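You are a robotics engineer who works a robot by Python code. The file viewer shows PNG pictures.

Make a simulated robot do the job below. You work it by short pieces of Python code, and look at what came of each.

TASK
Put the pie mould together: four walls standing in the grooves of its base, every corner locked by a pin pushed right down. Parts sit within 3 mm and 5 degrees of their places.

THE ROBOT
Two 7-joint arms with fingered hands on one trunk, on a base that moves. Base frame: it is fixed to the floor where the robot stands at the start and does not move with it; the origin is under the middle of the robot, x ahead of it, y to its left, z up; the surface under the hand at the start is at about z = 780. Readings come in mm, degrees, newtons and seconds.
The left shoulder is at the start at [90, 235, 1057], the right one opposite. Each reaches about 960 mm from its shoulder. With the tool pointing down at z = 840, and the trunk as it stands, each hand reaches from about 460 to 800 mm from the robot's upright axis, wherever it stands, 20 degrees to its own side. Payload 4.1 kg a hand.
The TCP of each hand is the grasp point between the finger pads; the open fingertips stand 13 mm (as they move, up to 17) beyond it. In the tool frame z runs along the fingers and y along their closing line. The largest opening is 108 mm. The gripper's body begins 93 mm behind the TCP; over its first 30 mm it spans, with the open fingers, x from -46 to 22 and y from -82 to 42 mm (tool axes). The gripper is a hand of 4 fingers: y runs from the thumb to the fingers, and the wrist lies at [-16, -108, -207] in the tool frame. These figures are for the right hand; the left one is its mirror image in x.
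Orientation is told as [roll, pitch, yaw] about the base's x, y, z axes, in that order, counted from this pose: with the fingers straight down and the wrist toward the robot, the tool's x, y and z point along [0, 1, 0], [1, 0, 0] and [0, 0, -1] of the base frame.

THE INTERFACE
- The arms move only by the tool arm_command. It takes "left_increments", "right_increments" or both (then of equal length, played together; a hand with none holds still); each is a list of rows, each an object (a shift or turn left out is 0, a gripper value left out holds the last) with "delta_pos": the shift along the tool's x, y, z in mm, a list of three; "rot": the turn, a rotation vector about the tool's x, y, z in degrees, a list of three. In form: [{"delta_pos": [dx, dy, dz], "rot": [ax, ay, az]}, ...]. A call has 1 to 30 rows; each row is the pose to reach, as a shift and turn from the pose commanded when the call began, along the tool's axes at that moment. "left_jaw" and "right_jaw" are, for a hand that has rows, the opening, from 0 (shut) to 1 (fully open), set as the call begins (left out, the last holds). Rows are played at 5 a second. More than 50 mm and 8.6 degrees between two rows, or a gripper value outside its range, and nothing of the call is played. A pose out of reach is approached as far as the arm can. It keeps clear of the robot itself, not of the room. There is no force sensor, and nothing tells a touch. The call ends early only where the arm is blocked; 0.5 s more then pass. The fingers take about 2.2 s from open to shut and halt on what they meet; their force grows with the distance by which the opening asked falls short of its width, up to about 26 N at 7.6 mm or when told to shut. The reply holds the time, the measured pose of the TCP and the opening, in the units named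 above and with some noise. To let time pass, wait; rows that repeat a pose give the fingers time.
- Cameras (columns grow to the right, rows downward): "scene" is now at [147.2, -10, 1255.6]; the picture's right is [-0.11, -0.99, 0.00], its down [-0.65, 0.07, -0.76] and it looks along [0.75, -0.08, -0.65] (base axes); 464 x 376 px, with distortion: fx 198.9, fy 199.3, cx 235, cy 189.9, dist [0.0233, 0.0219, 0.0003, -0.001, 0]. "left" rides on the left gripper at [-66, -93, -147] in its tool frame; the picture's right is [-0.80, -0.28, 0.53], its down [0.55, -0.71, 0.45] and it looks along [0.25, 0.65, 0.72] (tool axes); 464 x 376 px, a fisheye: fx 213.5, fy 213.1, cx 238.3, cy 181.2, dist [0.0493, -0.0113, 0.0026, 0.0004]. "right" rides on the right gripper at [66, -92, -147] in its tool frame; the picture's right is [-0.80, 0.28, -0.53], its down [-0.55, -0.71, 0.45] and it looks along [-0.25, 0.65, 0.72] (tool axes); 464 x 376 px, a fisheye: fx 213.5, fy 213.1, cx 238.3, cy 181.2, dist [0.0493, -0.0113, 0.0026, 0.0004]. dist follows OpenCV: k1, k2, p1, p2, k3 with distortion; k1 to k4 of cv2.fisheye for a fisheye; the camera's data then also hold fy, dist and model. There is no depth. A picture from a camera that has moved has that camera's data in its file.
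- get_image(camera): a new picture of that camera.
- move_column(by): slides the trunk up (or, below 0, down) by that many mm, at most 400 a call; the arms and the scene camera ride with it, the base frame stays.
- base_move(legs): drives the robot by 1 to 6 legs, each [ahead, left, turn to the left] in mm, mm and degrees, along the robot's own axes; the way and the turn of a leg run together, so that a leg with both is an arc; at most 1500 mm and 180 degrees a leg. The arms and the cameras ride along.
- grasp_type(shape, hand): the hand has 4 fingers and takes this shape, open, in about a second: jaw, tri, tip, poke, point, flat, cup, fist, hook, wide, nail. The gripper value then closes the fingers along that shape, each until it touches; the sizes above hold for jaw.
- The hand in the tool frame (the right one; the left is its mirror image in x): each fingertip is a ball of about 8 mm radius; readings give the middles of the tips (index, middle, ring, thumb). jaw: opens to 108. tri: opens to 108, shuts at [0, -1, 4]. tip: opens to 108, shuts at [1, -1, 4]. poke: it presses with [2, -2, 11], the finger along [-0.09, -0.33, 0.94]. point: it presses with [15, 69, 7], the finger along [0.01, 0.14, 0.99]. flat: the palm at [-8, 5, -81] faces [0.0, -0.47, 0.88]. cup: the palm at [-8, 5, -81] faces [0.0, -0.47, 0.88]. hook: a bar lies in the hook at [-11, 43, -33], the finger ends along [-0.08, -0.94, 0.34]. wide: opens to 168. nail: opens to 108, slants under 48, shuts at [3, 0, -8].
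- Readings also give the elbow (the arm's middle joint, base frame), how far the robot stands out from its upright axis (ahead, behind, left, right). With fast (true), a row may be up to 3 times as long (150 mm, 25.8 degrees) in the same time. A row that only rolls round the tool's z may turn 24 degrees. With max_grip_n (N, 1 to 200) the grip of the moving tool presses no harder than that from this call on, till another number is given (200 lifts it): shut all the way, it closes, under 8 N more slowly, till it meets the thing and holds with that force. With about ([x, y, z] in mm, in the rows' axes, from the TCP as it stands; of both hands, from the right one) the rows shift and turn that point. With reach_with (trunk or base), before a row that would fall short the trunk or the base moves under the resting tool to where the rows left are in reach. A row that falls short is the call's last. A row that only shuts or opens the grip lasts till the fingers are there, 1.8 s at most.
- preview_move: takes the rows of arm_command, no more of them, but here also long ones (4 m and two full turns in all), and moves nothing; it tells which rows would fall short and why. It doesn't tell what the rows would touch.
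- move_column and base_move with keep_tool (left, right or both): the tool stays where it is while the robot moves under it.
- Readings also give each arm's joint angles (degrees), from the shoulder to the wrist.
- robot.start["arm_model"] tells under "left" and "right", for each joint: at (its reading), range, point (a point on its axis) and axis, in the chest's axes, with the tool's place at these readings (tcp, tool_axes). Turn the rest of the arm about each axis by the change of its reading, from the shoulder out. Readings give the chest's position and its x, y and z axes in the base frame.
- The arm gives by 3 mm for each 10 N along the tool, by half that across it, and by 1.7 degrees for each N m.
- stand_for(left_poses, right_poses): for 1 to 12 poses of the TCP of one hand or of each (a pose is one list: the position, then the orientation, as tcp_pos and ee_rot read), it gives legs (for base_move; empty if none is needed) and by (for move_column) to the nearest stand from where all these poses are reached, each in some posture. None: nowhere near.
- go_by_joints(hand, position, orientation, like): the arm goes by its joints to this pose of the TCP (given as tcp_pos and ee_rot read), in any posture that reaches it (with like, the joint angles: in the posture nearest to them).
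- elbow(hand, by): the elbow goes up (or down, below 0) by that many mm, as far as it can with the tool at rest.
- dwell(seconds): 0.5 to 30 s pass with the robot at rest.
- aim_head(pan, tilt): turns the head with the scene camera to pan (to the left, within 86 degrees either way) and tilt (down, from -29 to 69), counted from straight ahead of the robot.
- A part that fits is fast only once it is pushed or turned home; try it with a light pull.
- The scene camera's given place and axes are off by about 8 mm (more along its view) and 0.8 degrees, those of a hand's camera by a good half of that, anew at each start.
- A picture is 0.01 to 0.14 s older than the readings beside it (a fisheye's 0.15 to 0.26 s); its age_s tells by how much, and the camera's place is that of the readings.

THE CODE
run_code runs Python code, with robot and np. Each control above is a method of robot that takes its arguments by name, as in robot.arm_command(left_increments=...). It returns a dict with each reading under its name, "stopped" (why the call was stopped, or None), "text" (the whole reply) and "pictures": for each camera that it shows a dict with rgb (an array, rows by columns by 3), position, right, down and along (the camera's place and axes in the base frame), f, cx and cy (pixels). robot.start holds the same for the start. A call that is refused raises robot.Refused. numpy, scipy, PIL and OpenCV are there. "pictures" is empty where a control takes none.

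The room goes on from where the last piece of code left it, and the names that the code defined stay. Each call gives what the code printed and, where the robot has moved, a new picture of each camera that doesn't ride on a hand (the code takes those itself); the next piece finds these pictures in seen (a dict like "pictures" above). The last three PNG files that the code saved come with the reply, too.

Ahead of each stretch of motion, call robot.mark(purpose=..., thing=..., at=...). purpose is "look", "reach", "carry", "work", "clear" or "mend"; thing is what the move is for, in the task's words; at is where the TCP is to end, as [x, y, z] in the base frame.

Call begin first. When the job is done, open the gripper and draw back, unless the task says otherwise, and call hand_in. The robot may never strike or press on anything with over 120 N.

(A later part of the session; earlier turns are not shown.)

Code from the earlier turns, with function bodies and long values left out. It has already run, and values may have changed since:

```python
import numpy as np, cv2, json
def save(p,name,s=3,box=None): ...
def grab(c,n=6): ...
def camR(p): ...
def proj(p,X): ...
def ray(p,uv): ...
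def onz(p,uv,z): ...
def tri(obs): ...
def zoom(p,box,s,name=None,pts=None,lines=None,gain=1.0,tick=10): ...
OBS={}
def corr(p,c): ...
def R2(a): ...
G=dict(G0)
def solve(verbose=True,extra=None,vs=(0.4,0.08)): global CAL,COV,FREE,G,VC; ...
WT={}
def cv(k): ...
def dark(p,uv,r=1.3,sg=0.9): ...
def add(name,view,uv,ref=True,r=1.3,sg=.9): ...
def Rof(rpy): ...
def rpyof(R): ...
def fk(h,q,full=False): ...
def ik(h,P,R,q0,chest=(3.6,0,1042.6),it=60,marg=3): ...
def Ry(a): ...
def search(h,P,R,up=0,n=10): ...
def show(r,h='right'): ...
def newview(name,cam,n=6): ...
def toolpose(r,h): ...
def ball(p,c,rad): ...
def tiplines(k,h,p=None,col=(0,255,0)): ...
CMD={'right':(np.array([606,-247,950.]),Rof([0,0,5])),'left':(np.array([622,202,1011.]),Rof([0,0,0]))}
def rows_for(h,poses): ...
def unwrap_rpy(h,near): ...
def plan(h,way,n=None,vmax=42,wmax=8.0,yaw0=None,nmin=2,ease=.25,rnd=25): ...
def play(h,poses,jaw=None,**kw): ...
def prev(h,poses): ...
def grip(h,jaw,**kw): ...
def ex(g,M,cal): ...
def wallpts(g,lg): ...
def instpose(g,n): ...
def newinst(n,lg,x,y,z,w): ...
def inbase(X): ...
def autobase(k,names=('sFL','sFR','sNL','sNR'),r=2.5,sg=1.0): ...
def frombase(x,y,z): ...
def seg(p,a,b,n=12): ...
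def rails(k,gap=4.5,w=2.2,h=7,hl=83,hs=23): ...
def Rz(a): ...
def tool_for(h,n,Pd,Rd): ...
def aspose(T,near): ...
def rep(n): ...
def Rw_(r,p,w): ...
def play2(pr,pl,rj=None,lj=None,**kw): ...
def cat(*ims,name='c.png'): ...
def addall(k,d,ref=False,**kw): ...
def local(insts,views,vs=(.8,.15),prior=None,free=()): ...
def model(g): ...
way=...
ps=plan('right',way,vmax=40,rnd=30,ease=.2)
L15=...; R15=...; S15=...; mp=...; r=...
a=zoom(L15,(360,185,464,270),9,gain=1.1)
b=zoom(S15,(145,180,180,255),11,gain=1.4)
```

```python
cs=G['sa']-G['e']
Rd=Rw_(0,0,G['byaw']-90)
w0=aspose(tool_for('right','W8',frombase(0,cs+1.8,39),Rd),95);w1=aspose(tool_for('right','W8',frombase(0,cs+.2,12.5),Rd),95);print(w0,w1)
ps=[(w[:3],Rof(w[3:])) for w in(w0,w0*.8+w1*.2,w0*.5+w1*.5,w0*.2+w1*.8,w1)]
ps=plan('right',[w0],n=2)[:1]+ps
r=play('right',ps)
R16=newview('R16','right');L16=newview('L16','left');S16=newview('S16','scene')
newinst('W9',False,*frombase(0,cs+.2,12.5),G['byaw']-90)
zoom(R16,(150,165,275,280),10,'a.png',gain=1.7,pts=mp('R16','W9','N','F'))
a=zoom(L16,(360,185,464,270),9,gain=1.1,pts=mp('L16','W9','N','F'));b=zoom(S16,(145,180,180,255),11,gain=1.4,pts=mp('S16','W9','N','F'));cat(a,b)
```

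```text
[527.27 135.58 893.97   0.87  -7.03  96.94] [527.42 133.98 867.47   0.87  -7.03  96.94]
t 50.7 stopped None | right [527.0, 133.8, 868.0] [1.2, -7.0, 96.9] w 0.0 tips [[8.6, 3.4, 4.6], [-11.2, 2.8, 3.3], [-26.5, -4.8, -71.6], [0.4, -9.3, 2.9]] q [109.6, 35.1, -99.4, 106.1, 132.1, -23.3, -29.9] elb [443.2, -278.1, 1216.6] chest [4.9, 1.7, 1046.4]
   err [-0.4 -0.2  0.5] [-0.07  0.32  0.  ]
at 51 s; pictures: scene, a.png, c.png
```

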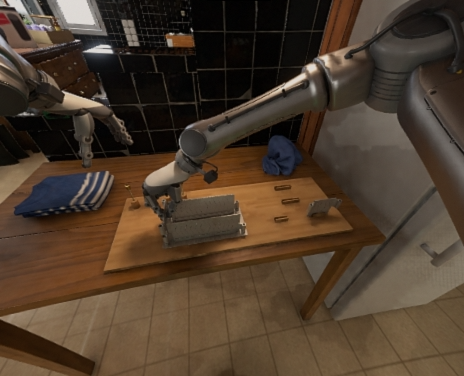

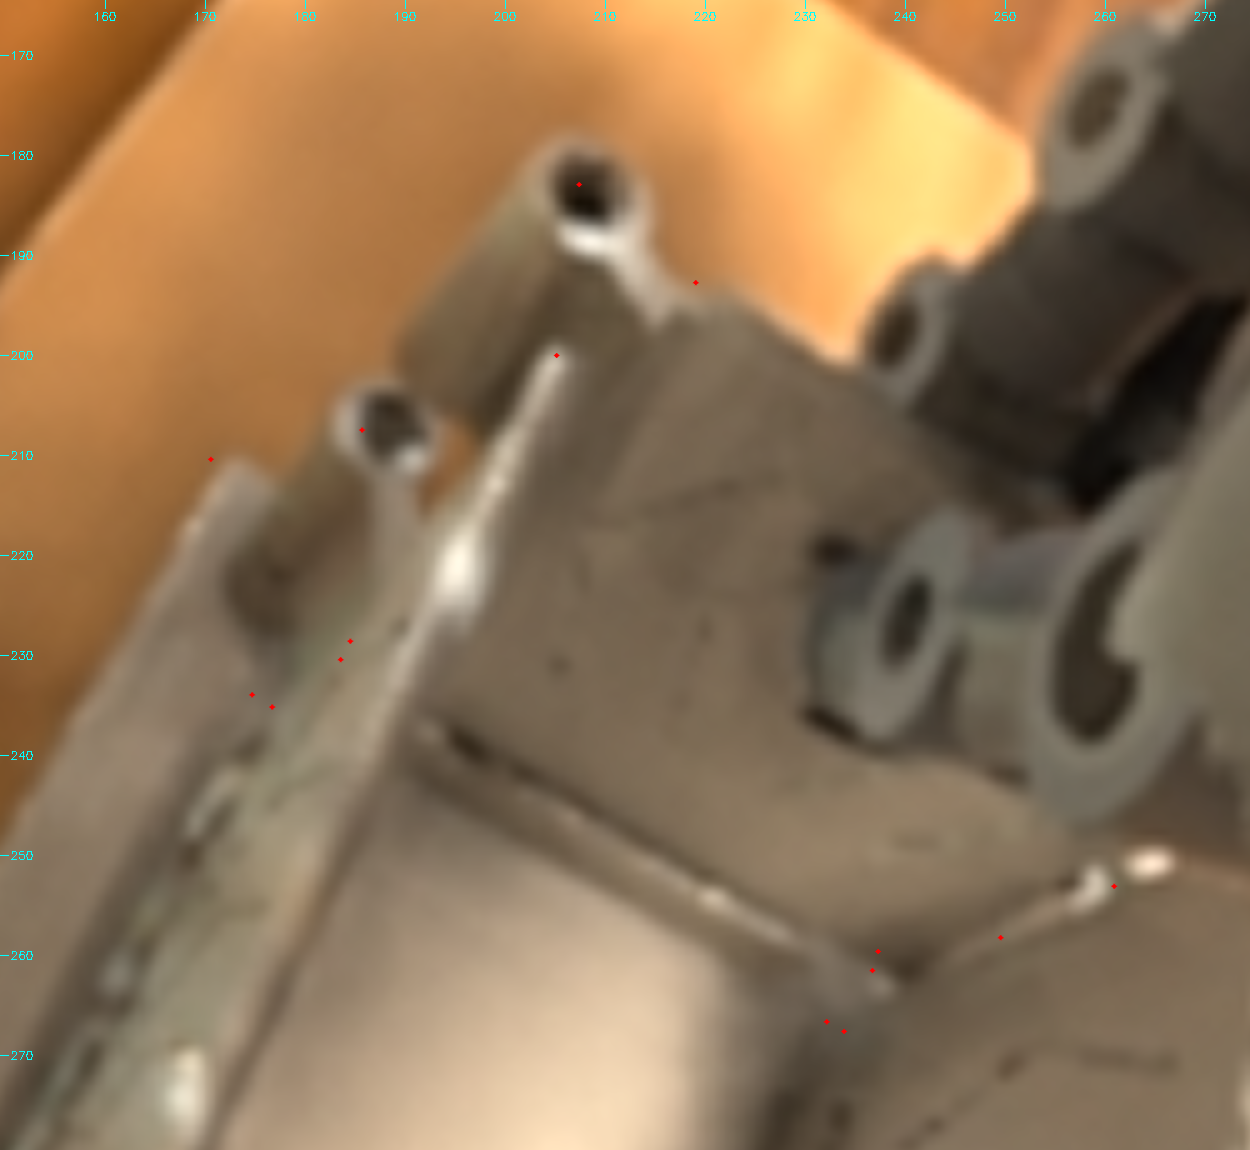

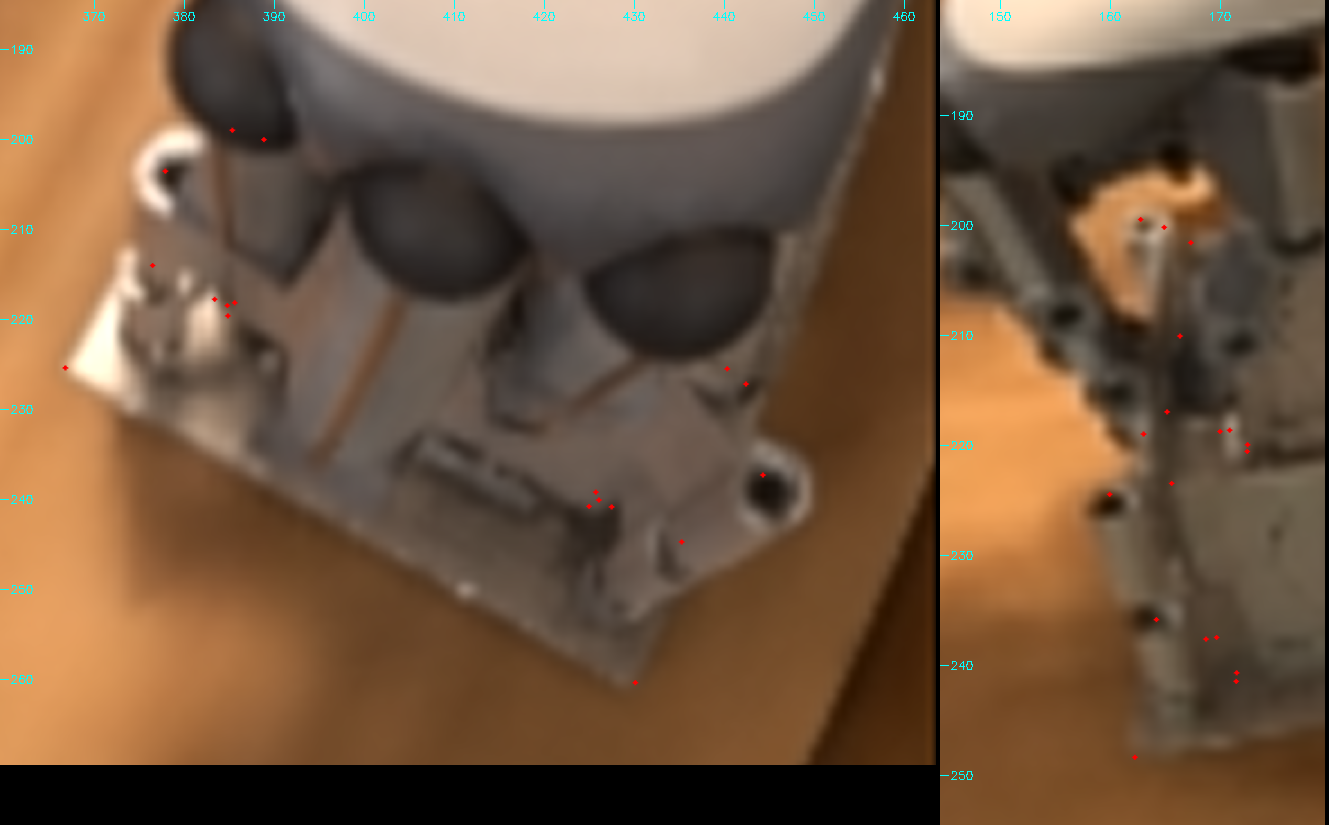

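```python
addall('R16',{'W9.kR':(208.2,183.6),'W9.biR':(183.9,230.4),'W9.biL':(236.2,260.5),'N.kL':(188.1,207.4),'N.tL':(205.6,199.4),'pNL':(173.2,209.9)})
M=model(G)
for n in('h3','h4'): add(n,'R16',proj(cv('R16'),M[n])[0]+[2,-1],r=3,sg=1.3);print(OBS[n]['R16'])
addall('L16',{'W9.kR':(444.9,238.9),'W9.kL':(379.3,203.7),'pFL':(367,225.8),'pNL':(429.8,261.3)})
for n in('h1','h2','h3','p1','p2','F.kR','N.kL'): add(n,'L16',OBS[n]['L15'],0)
addall('S16',{'W9.kR':(159.6,225.2),'W9.kL':(163.3,200.2),'N.kL':(163.8,235.7),'N.kR':(243.6,223.7),'F.tL':(233.8,193.3)})
local(['W9'],['R16','L16','S16'],vs=(1.2,.15))
zoom(R16,(255,235,355,335),8,'a.png',gain=1.3,pts=[OBS[n]['R16'] for n in('h3','h4')])
```

```text
[303.   277.38]
[298.38 313.25]
R16 [-0.96 -0.37 -3.24  0.01 -0.11 -0.17] {'h3': [-0.1, -1.4], 'pNL': [-0.6, 0.4], 'N.tL': [1.7, 0.7], 'W9.biR': [0.4, -0.7], 'W9.biL': [-0.1, 0.9]}
L16 [-0.52 -0.76 -0.1  -0.01 -0.   -0.09] {}
S16 [0.15 0.04 0.58 0.01 0.02 0.01] {}
W9 rpw [np.float64(-0.1), np.float64(0.4), np.float64(-85.8)] byaw 5.2 centre [-1.16 96.62 11.25]
   kL [ 43.84 102.93  80.3 ]
   kR [-45.66 104.56  80.46]
   bottom L [32.76 96.   11.19]
   bottom R [-35.07  97.23  11.32]
   sd [0.43 0.81 0.5  0.35 0.7  0.31]
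at 51 s; pictures: a.png
```

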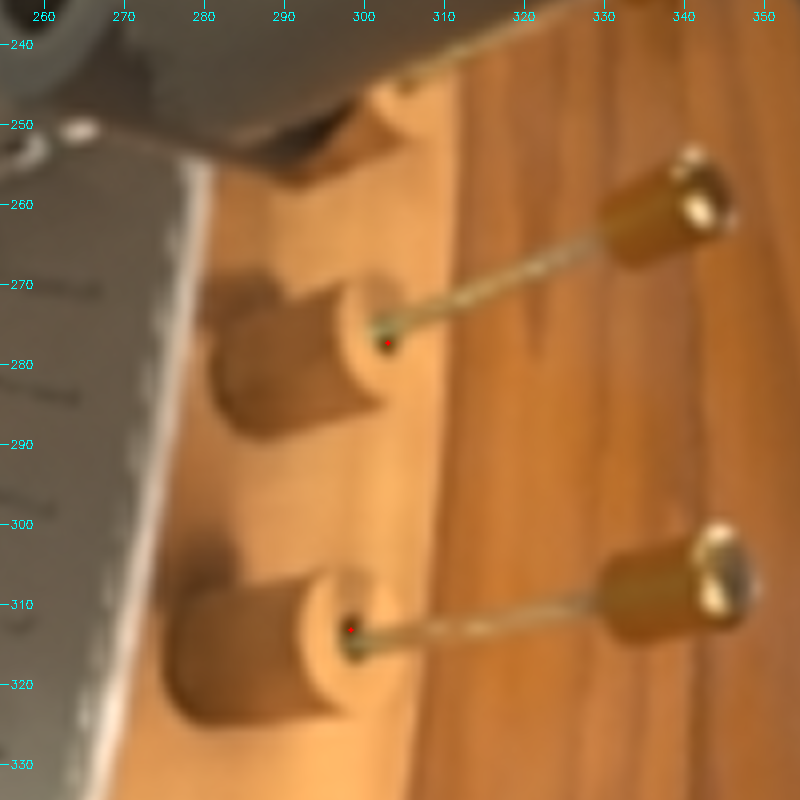

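```python
w1=aspose(tool_for('right','W9',frombase(0,cs+.2,10.5),Rw_(0,0.3,G['byaw']-90)),95);w2=w1.copy();w2[2]-=10.8
ps=[(w[:3],Rof(w[3:])) for w in(w1,w1*.8+w2*.2,w1*.5+w2*.5,w1*.2+w2*.8,w2)]
r=play('right',ps)
R17=newview('R17','right');L17=newview('L17','left');S17=newview('S17','scene')
newinst('W10',False,*frombase(0,cs+.2,1),G['byaw']-90);VC['R17']=VC['R16'];VC['L17']=VC['L16']
zoom(R17,(150,165,275,280),10,'a.png',gain=1.7,pts=mp('R17','W10','N','F'))
a=zoom(L17,(360,185,464,270),9,gain=1.3,pts=mp('L17','W10','N','F'));b=zoom(S17,(145,180,180,255),11,gain=1.4,pts=mp('S17','W10','N','F'));cat(a,b)
```

```text
t 52.2 stopped None | right [529.6, 134.6, 857.6] [0.8, -6.8, 98.0] w 0.0 tips [[8.6, 3.4, 4.6], [-11.2, 2.8, 3.3], [-26.5, -4.8, -71.6], [0.4, -9.3, 2.9]] q [108.3, 34.5, -99.3, 105.5, 131.1, -23.6, -30.9] elb [447.9, -277.7, 1206.3] chest [4.7, 1.7, 1046.4]
   err [1.2 0.1 1.7] [-0.11  0.01  0.01]
at 52 s; pictures: scene, a.png, c.png
```

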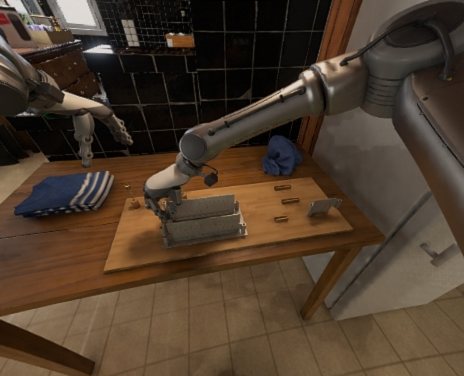

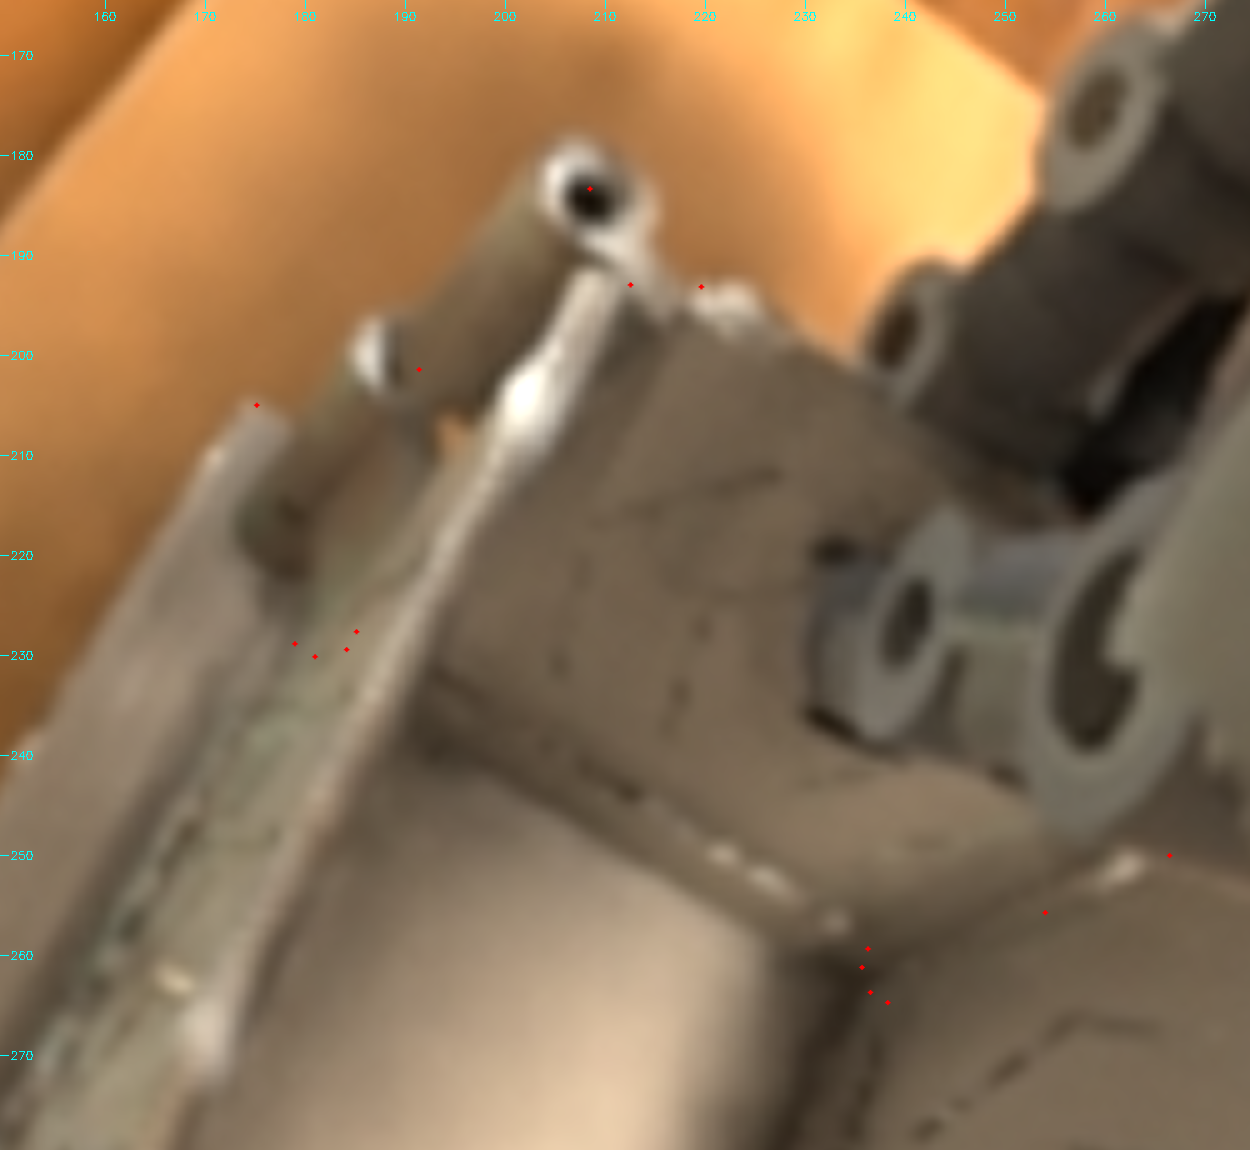

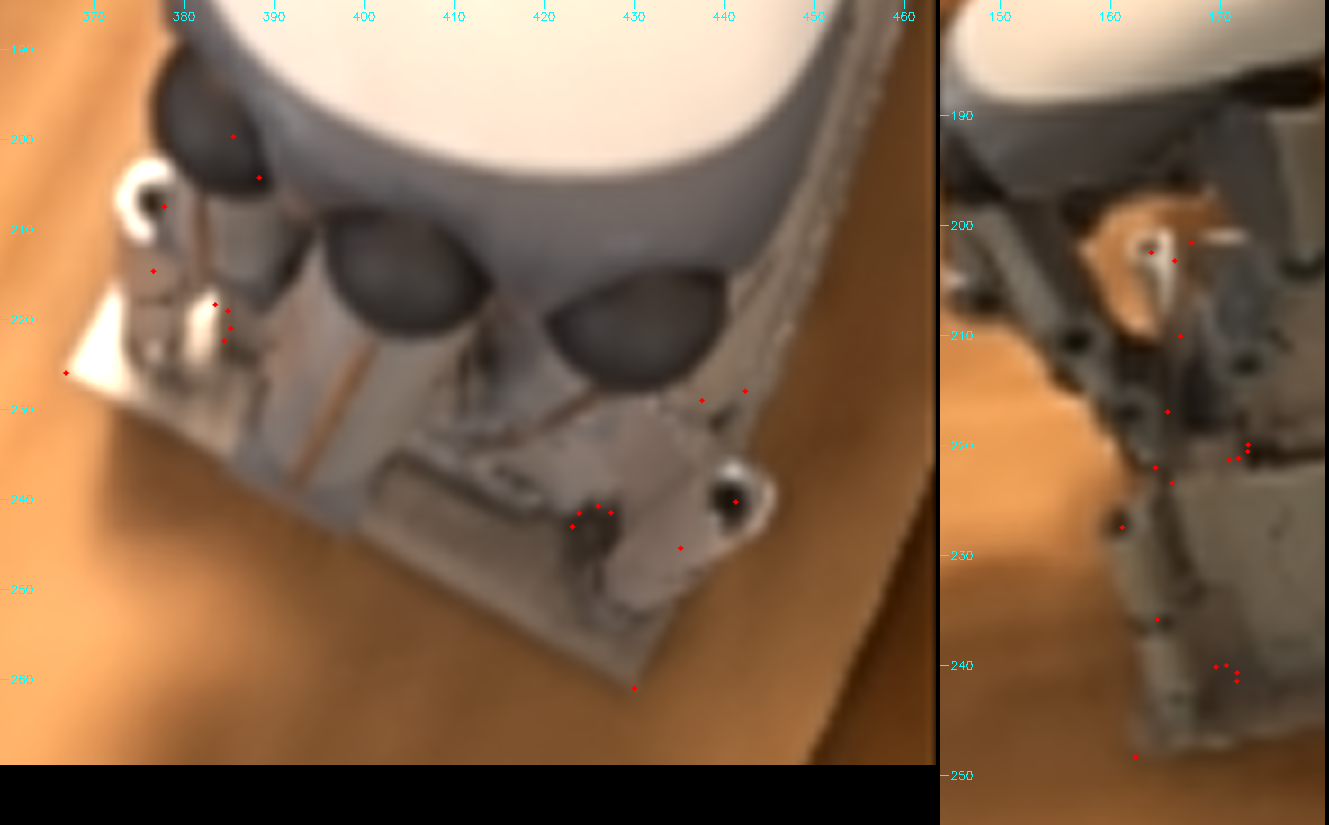

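```python
addall('R17',{'W10.kR':(208.7,183.7),'W10.biR':(184.2,230.2),'W10.biL':(236.4,260.3),'N.kL':(189.3,200.6),'N.tL':(209.7,191.4),'pNL':(174.5,204.2)})
M=model(G)
zoom(R17,(255,235,365,335),8,'a.png',gain=1.3)
addall('L17',{'W10.kR':(440.8,240),'W10.kL':(376.8,206.7),'pFL':(367,225.8),'pNL':(429.8,261.3)})
for n in('h1','h2','h3','p1','p2','F.kR','N.kL'): add(n,'L17',OBS[n]['L15'],0)
addall('S17',{'W10.kR':(160.7,227.2),'W10.kL':(163.4,202),'N.kL':(163.8,235.7),'N.kR':(243.6,223.7),'F.tL':(233.8,193.3)})
local(['W10'],['R17','L17','S17'],vs=(1.2,.15))
```

```text
R17 [ 0.03  0.41 -0.91 -0.06 -0.02 -0.01] {'pNL': [-1.1, 0.2], 'N.tL': [0.9, 0.5], 'W10.biR': [0.2, -0.7], 'W10.biL': [0.1, 0.9]}
L17 [-0.48 -0.84  0.37 -0.02 -0.01 -0.11] {'N.kL': [0.6, 0.2]}
S17 [0.14 0.03 0.77 0.01 0.03 0.01] {}
W10 rpw [np.float64(0.2), np.float64(0.7), np.float64(-84.8)] byaw 5.2 centre [ 2.02 97.77  1.22]
   kL [ 46.49 104.57  70.57]
   kR [-43.03 104.52  70.2 ]
   bottom L [35.94 97.79  1.36]
   bottom R [-31.91  97.75   1.09]
   sd [0.46 0.84 0.57 0.37 0.74 0.32]
at 52 s; pictures: a.png
```

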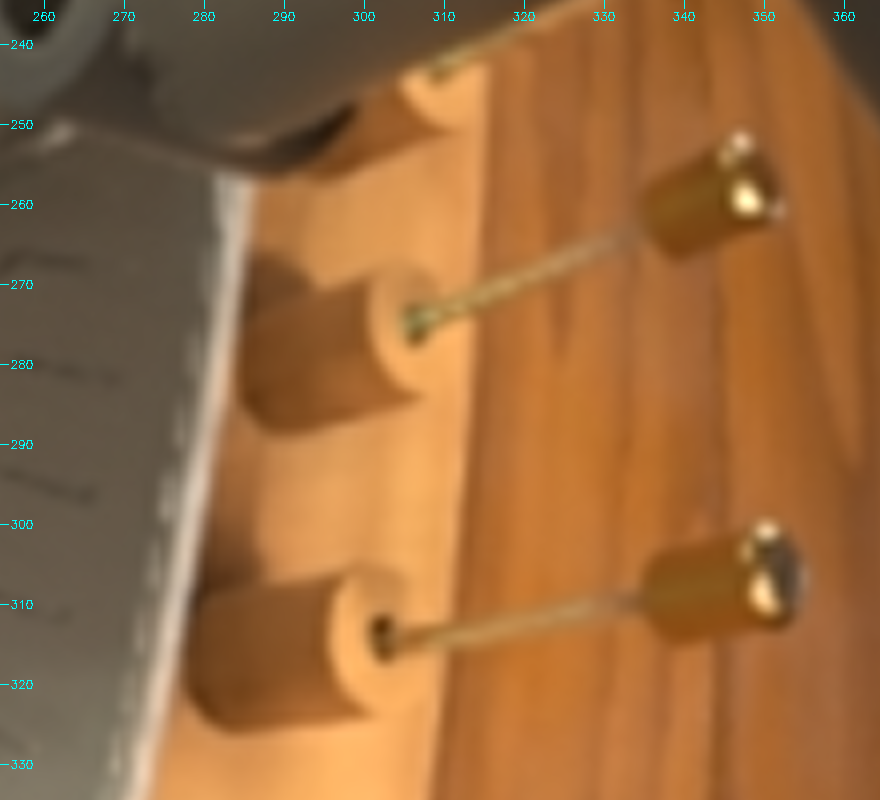

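```python
P0,R0_=CMD['right']
r=play('right',[(P0+np.r_[R2(5.2)@[-1.3,-0.2],0.8],R0_)])
R18=newview('R18','right');L18=newview('L18','left');S18=newview('S18','scene')
newinst('W11',False,*frombase(0,cs+.2,1),G['byaw']-90);VC['R18']=VC['R17'];VC['L18']=VC['L17']
a=zoom(R18,(165,170,235,240),10,gain=1.7,pts=mp('R18','W11','N','F'))
b=zoom(L18,(360,185,464,270),9,gain=1.3,pts=mp('L18','W11','N','F'));cat(a,b)
```

```text
t 52.9 stopped None | right [528.8, 134.8, 856.2] [0.7, -6.8, 97.9] w 0.0 tips [[8.9, 2.8, 4.1], [-11.2, 2.8, 3.3], [-26.5, -4.8, -71.6], [0.8, -10.2, 1.7]] q [108.5, 34.6, -99.5, 105.8, 131.0, -23.3, -30.6] elb [448.4, -279.1, 1206.1] chest [4.8, 1.8, 1046.4]
   err [ 1.7  0.6 -0.5] [-0.1  -0.08 -0.1 ]
at 53 s; pictures: scene, c.png
```

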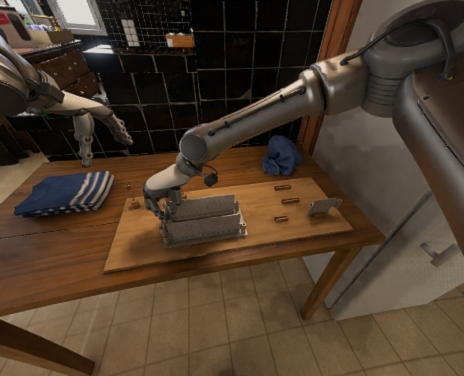

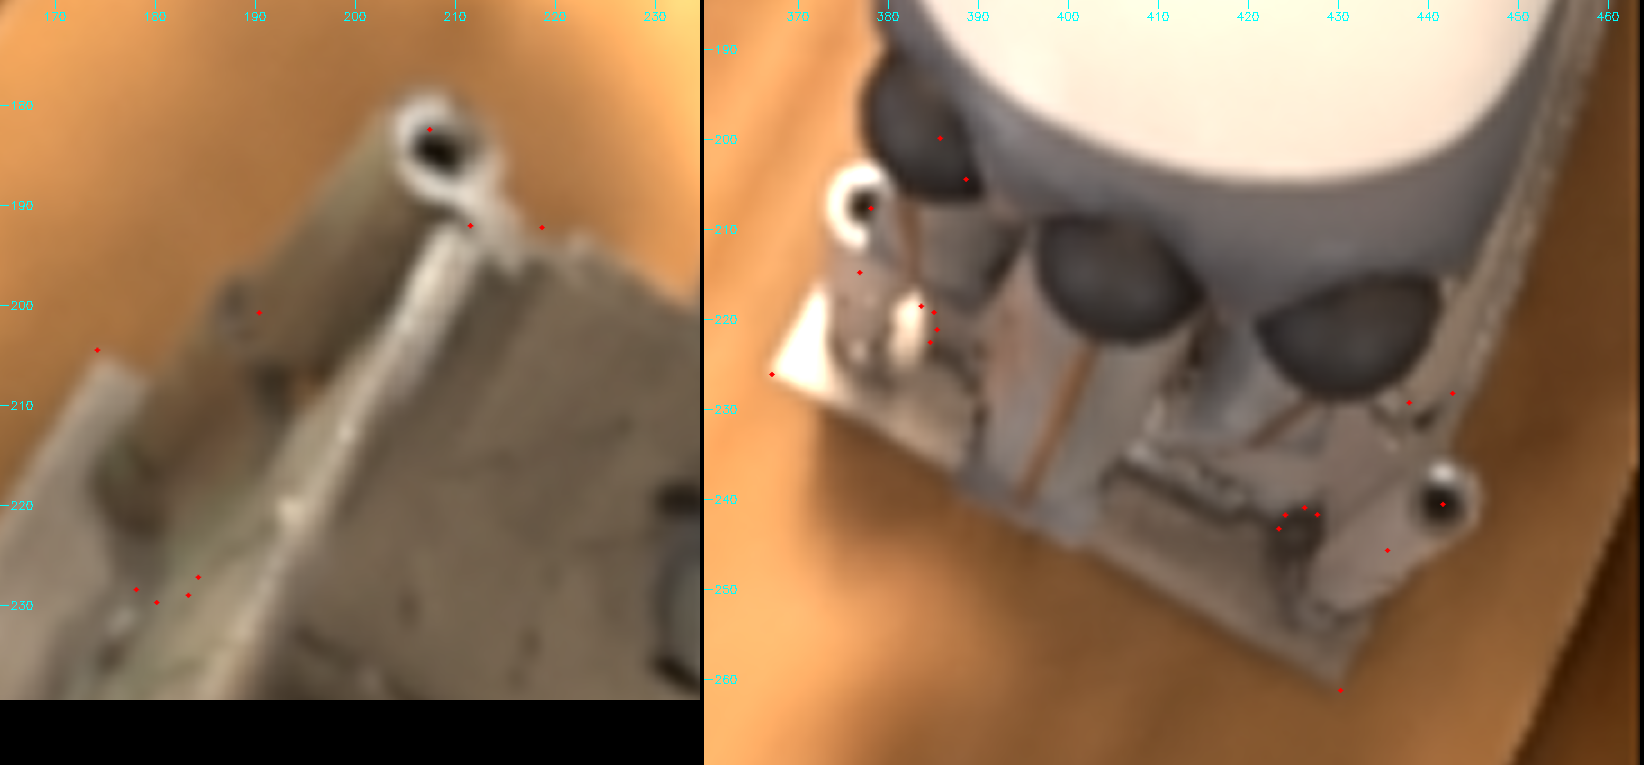

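```python
P0=CMD['right'][0]
ps=plan('right',[[P0[0],P0[1],915,0,-5,96],[547,-314,915,0,-4,5.3],[547,-314,855,0,-4,5.3]],rnd=30);print(len(ps))
r=prev('right',ps)
if r['text'].startswith('every row'):
    robot.mark(purpose='clear',thing='short wall',at=[528,135,915])
    r=play('right',[CMD['right']]*3,0.3)
    robot.mark(purpose='reach',thing='second short wall',at=[547,-314,855])
    r=play('right',ps)
    R19=newview('R19','right');L19=newview('L19','left');S19=newview('S19','scene');M=model(G)
    zoom(R19,(130,140,330,300),6,'a.png',gain=1.4,tick=20,pts=proj(cv('R19'),[v for n,v in M.items() if n[0] in 'D']),lines=tiplines('R19','right'))
    a=zoom(L19,(360,185,464,270),9,gain=1.1,pts=mp('L19','W11'));b=zoom(S19,(155,180,255,255),8,gain=1.6,pts=mp('S19','W11'));cat(a,b)
```

```text
19
every row is in reach
right fingertips at the last pose, as now bent (base frame): [[549.0, -305.0, 851.0], [551.0, -325.0, 852.0], [540.0, -342.0, 926.0], [537.0, -314.0, 852.0]]
t 54.9 stopped None | right [528.5, 134.9, 856.2] [0.7, -6.8, 98.0] w 32.8 tips [[8.2, 23.8, 3.5], [-9.4, 22.8, 4.1], [-26.9, -8.0, -60.0], [-2.3, -23.4, 2.9]] q [108.5, 34.6, -99.4, 105.7, 131.0, -23.4, -30.8] elb [448.4, -279.1, 1206.1] chest [4.7, 1.8, 1046.4]
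   err [ 1.4  0.7 -0.5] [-0.1  -0.08  0.  ]
t 60.5 stopped None | right [548.0, -314.8, 854.8] [-0.1, -3.9, 5.5] w 32.8 tips [[8.2, 23.8, 3.5], [-10.5, 24.6, 4.0], [-26.9, -8.0, -60.0], [-2.3, -23.4, 2.9]] q [23.7, 61.7, -15.8, 139.1, 46.0, -89.4, 50.4] elb [218.9, -558.4, 894.7] chest [3.5, -1.0, 1044.7]
   err [ 1.  -0.8 -0.2] [-0.11  0.09  0.19]
at 60 s; pictures: scene, a.png, c.png
```

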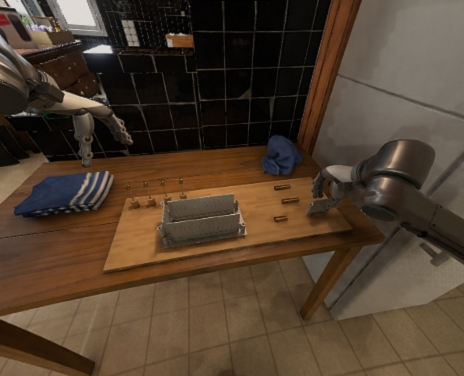

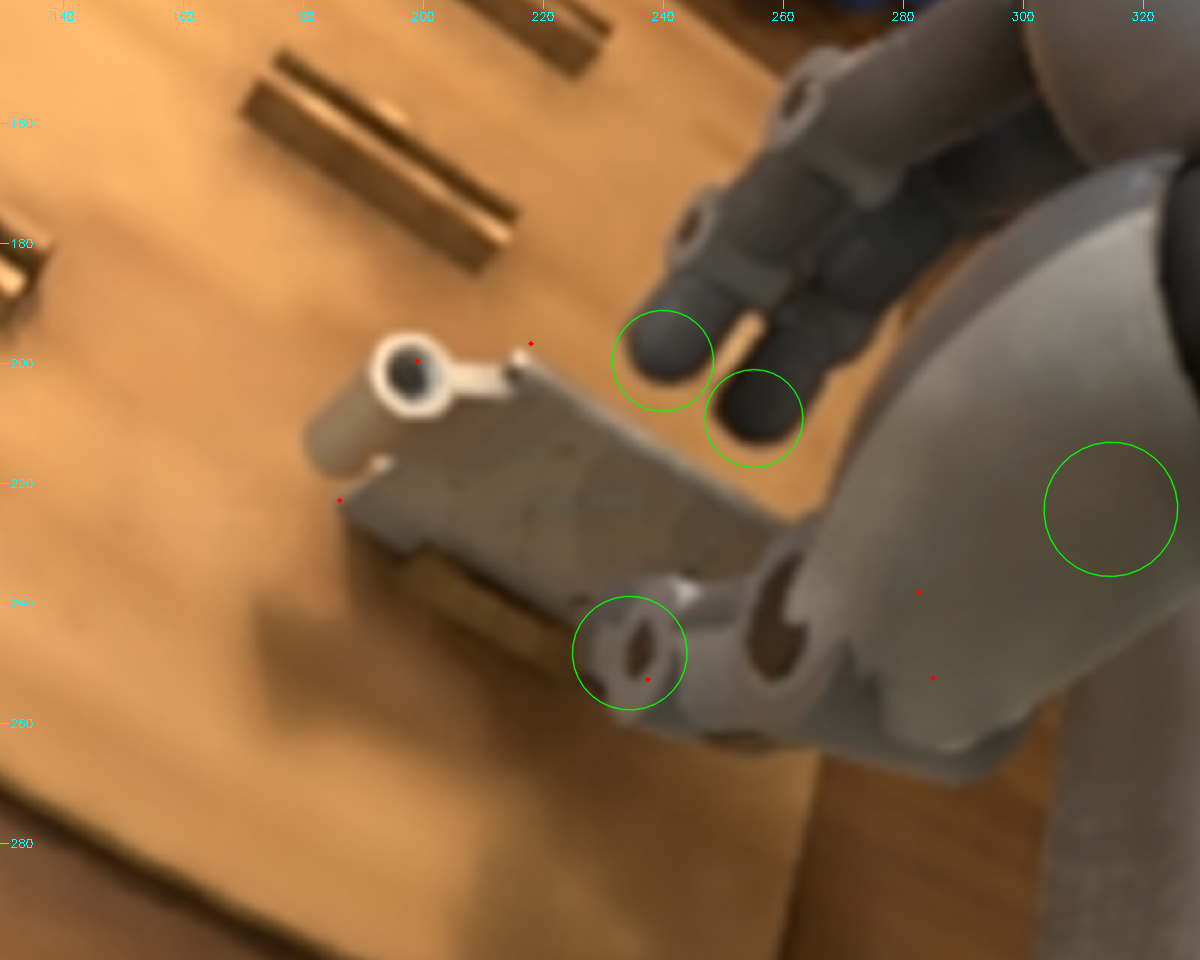

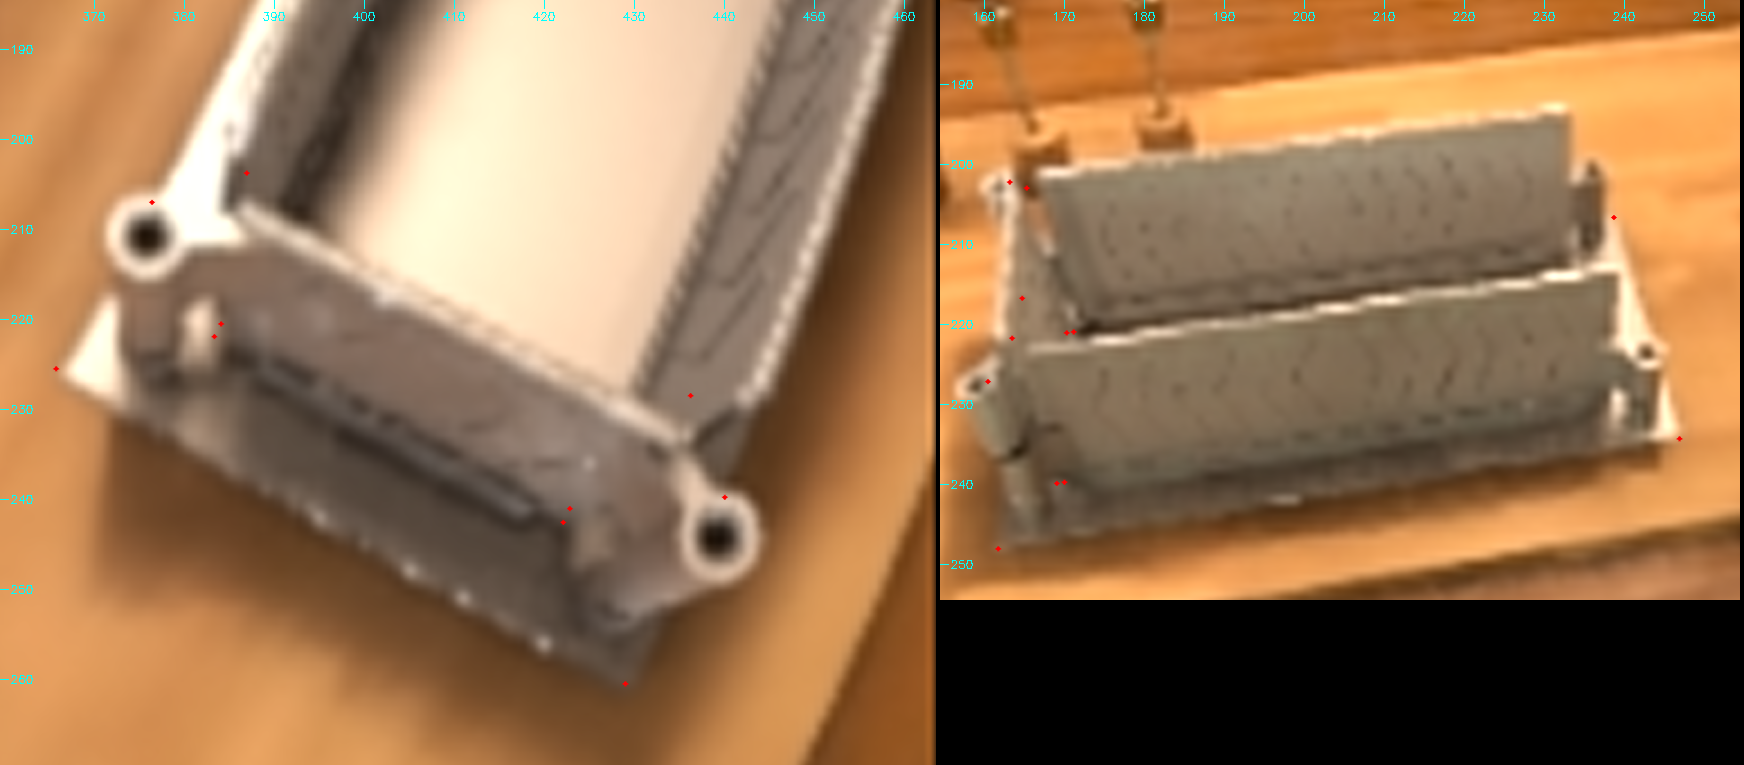

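```python
way=[[547,-314,900,0,-4,5.3],[547.5,-130,915,0,-5,85],[547.6,-70,908,0,-5,95.2],[547.6,-70,897,0,-5,95.2]]
ps=plan('right',way,vmax=40,rnd=25,ease=.2);print(len(ps))
r=prev('right',ps)
if r['text'].startswith('every row'):
    r=play('right',[CMD['right']]*6,0.0)
    R20=newview('R20','right')
    robot.mark(purpose='carry',thing='second short wall',at=[547,-61,857])
    r=play('right',ps)
    R21=newview('R21','right');L21=newview('L21','left');S21=newview('S21','scene')
    newinst('W12',False,*frombase(0,-106,41),G['byaw']+90)
    zoom(R21,(150,150,300,300),8,'a.png',gain=1.4,pts=mp('R21','W12','N','F'))
    a=zoom(L21,(395,60,464,160),8,gain=1.4,pts=mp('L21','W12','N','F'));b=zoom(S21,(215,170,275,245),11,gain=1.6,pts=mp('S21','W12','N','F'));cat(a,b)
```

```text
17
every row is in reach
right fingertips at the last pose, as now bent (base frame): [[536.0, -47.0, 895.0], [555.0, -45.0, 895.0], [576.0, -81.0, 956.0], [552.0, -93.0, 892.0]]
t 63.6 stopped None | right [548.2, -314.7, 854.8] [-0.1, -3.9, 5.7] w 0.1 tips [[6.0, 4.3, 3.1], [-9.9, 4.2, 3.9], [-26.6, -3.4, -71.0], [0.8, -9.5, 1.5]] q [23.6, 61.8, -15.7, 139.1, 46.0, -89.3, 50.2] elb [215.6, -562.1, 892.2] chest [3.6, -1.0, 1044.7]
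   err [ 1.2 -0.7 -0.2] [-0.11  0.09  0.39]
t 67.5 stopped None | right [547.5, -69.6, 898.3] [0.1, -5.2, 95.1] w 0.0 tips [[10.8, 4.2, 4.4], [-10.1, 3.0, 3.3], [-26.6, -3.4, -71.0], [0.8, -9.5, 1.5]] q [54.4, 41.8, -27.4, 117.2, 96.4, -86.3, -19.3] elb [394.7, -428.7, 925.2] chest [4.5, -0.2, 1046.3]
   err [-0.1  0.4  1.3] [ 0.19  0.12 -0.09]
at 68 s; pictures: scene, a.png, c.png
```

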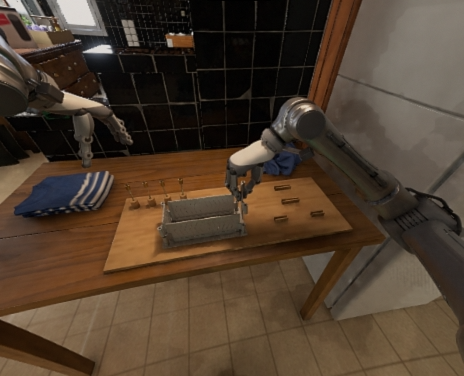

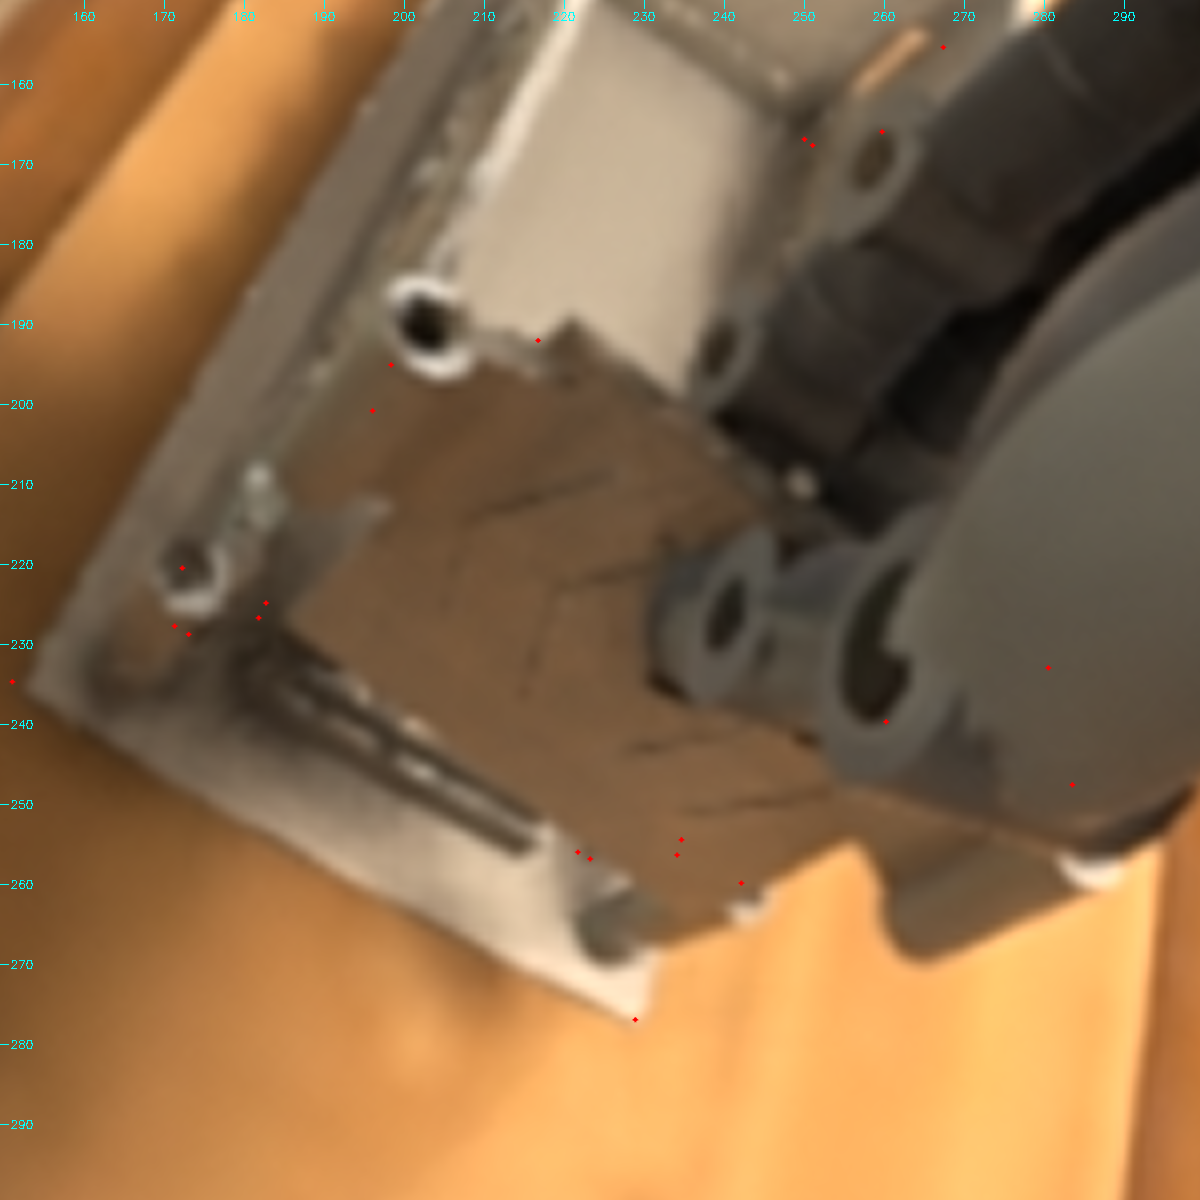

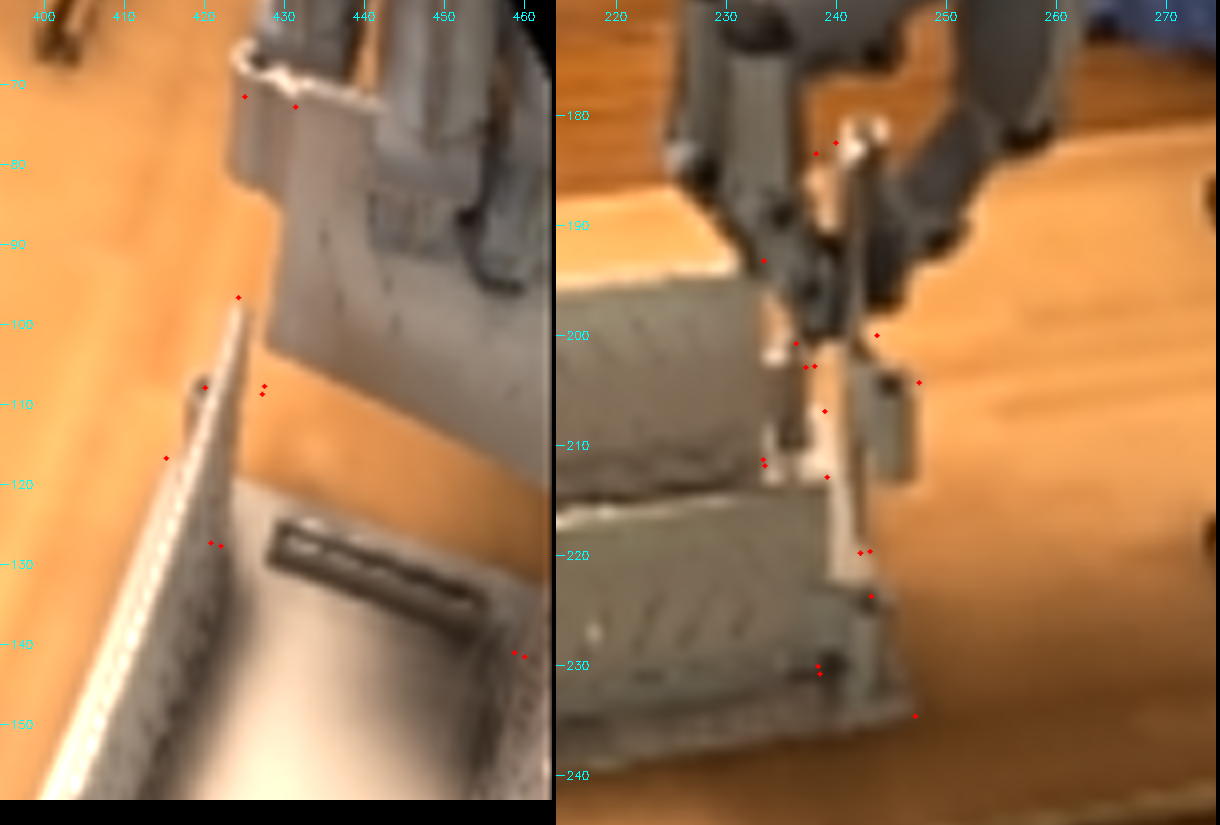

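```python
addall('R21',{'W12.kL':(203.3,190.4),'W12.tL':(220.3,190.3),'W12.boL':(183.8,227.6),'N.kR':(173.3,221.6),'pNR':(152.4,235.5),'pFR':(229.6,277.6),'F.kL':(243,260.5)})
WT['W12.tL']=1.
addall('L21',{'W12.kR':(426.4,67),'W12.biR':(427.7,103),'F.kL':(419.8,107.8),'F.tL':(424.5,96.5),'pFL':(367,225.8),'pNL':(429.8,261.3)})
for n in('h1','h2','h3','p1','p2','h4'): add(n,'L21',OBS[n]['L13'],0)
addall('S21',{'W12.kL':(244.8,204.3),'W12.kR':(242.5,181.6),'W12.boL':(242.8,220.5),'N.kR':(243,223.9),'pNR':(247.3,234.6)});WT['W12.boL']=.7
local(['W12'],['R21','L21','S21'],vs=(1.2,.15))
zoom(R21,(145,110,300,290),7,'a.png',gain=1.6,pts=mp('R21','W12','N','F'))
a=zoom(L21,(395,60,464,160),8,gain=1.4,pts=mp('L21','W12','N','F'));b=zoom(S21,(215,170,275,245),11,gain=1.6,pts=mp('S21','W12','N','F'));cat(a,b)
```

```text
R21 [-0.59 -1.03 -0.62  0.02 -0.06  0.04] {'W12.tL': [1.2, -0.7]}
L21 [-0.42 -0.02  0.01  0.07  0.01  0.13] {'pNL': [0.2, -0.6]}
S21 [ 0.35 -0.16  0.16  0.02  0.04  0.03] {'W12.boL': [-0.0, -1.4]}
W12 rpw [np.float64(-0.9), np.float64(3.5), np.float64(85.9)] byaw 5.2 centre [   1.19 -111.6    42.71]
   kL [ -44.55 -107.6   111.45]
   kR [  43.8  -121.94  112.78]
   bottom L [ -32.29 -106.16   42.21]
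   bottom R [  34.67 -117.03   43.22]
   sd [0.6  0.81 0.63 0.47 0.67 0.68]
at 68 s; pictures: a.png, c.png
```

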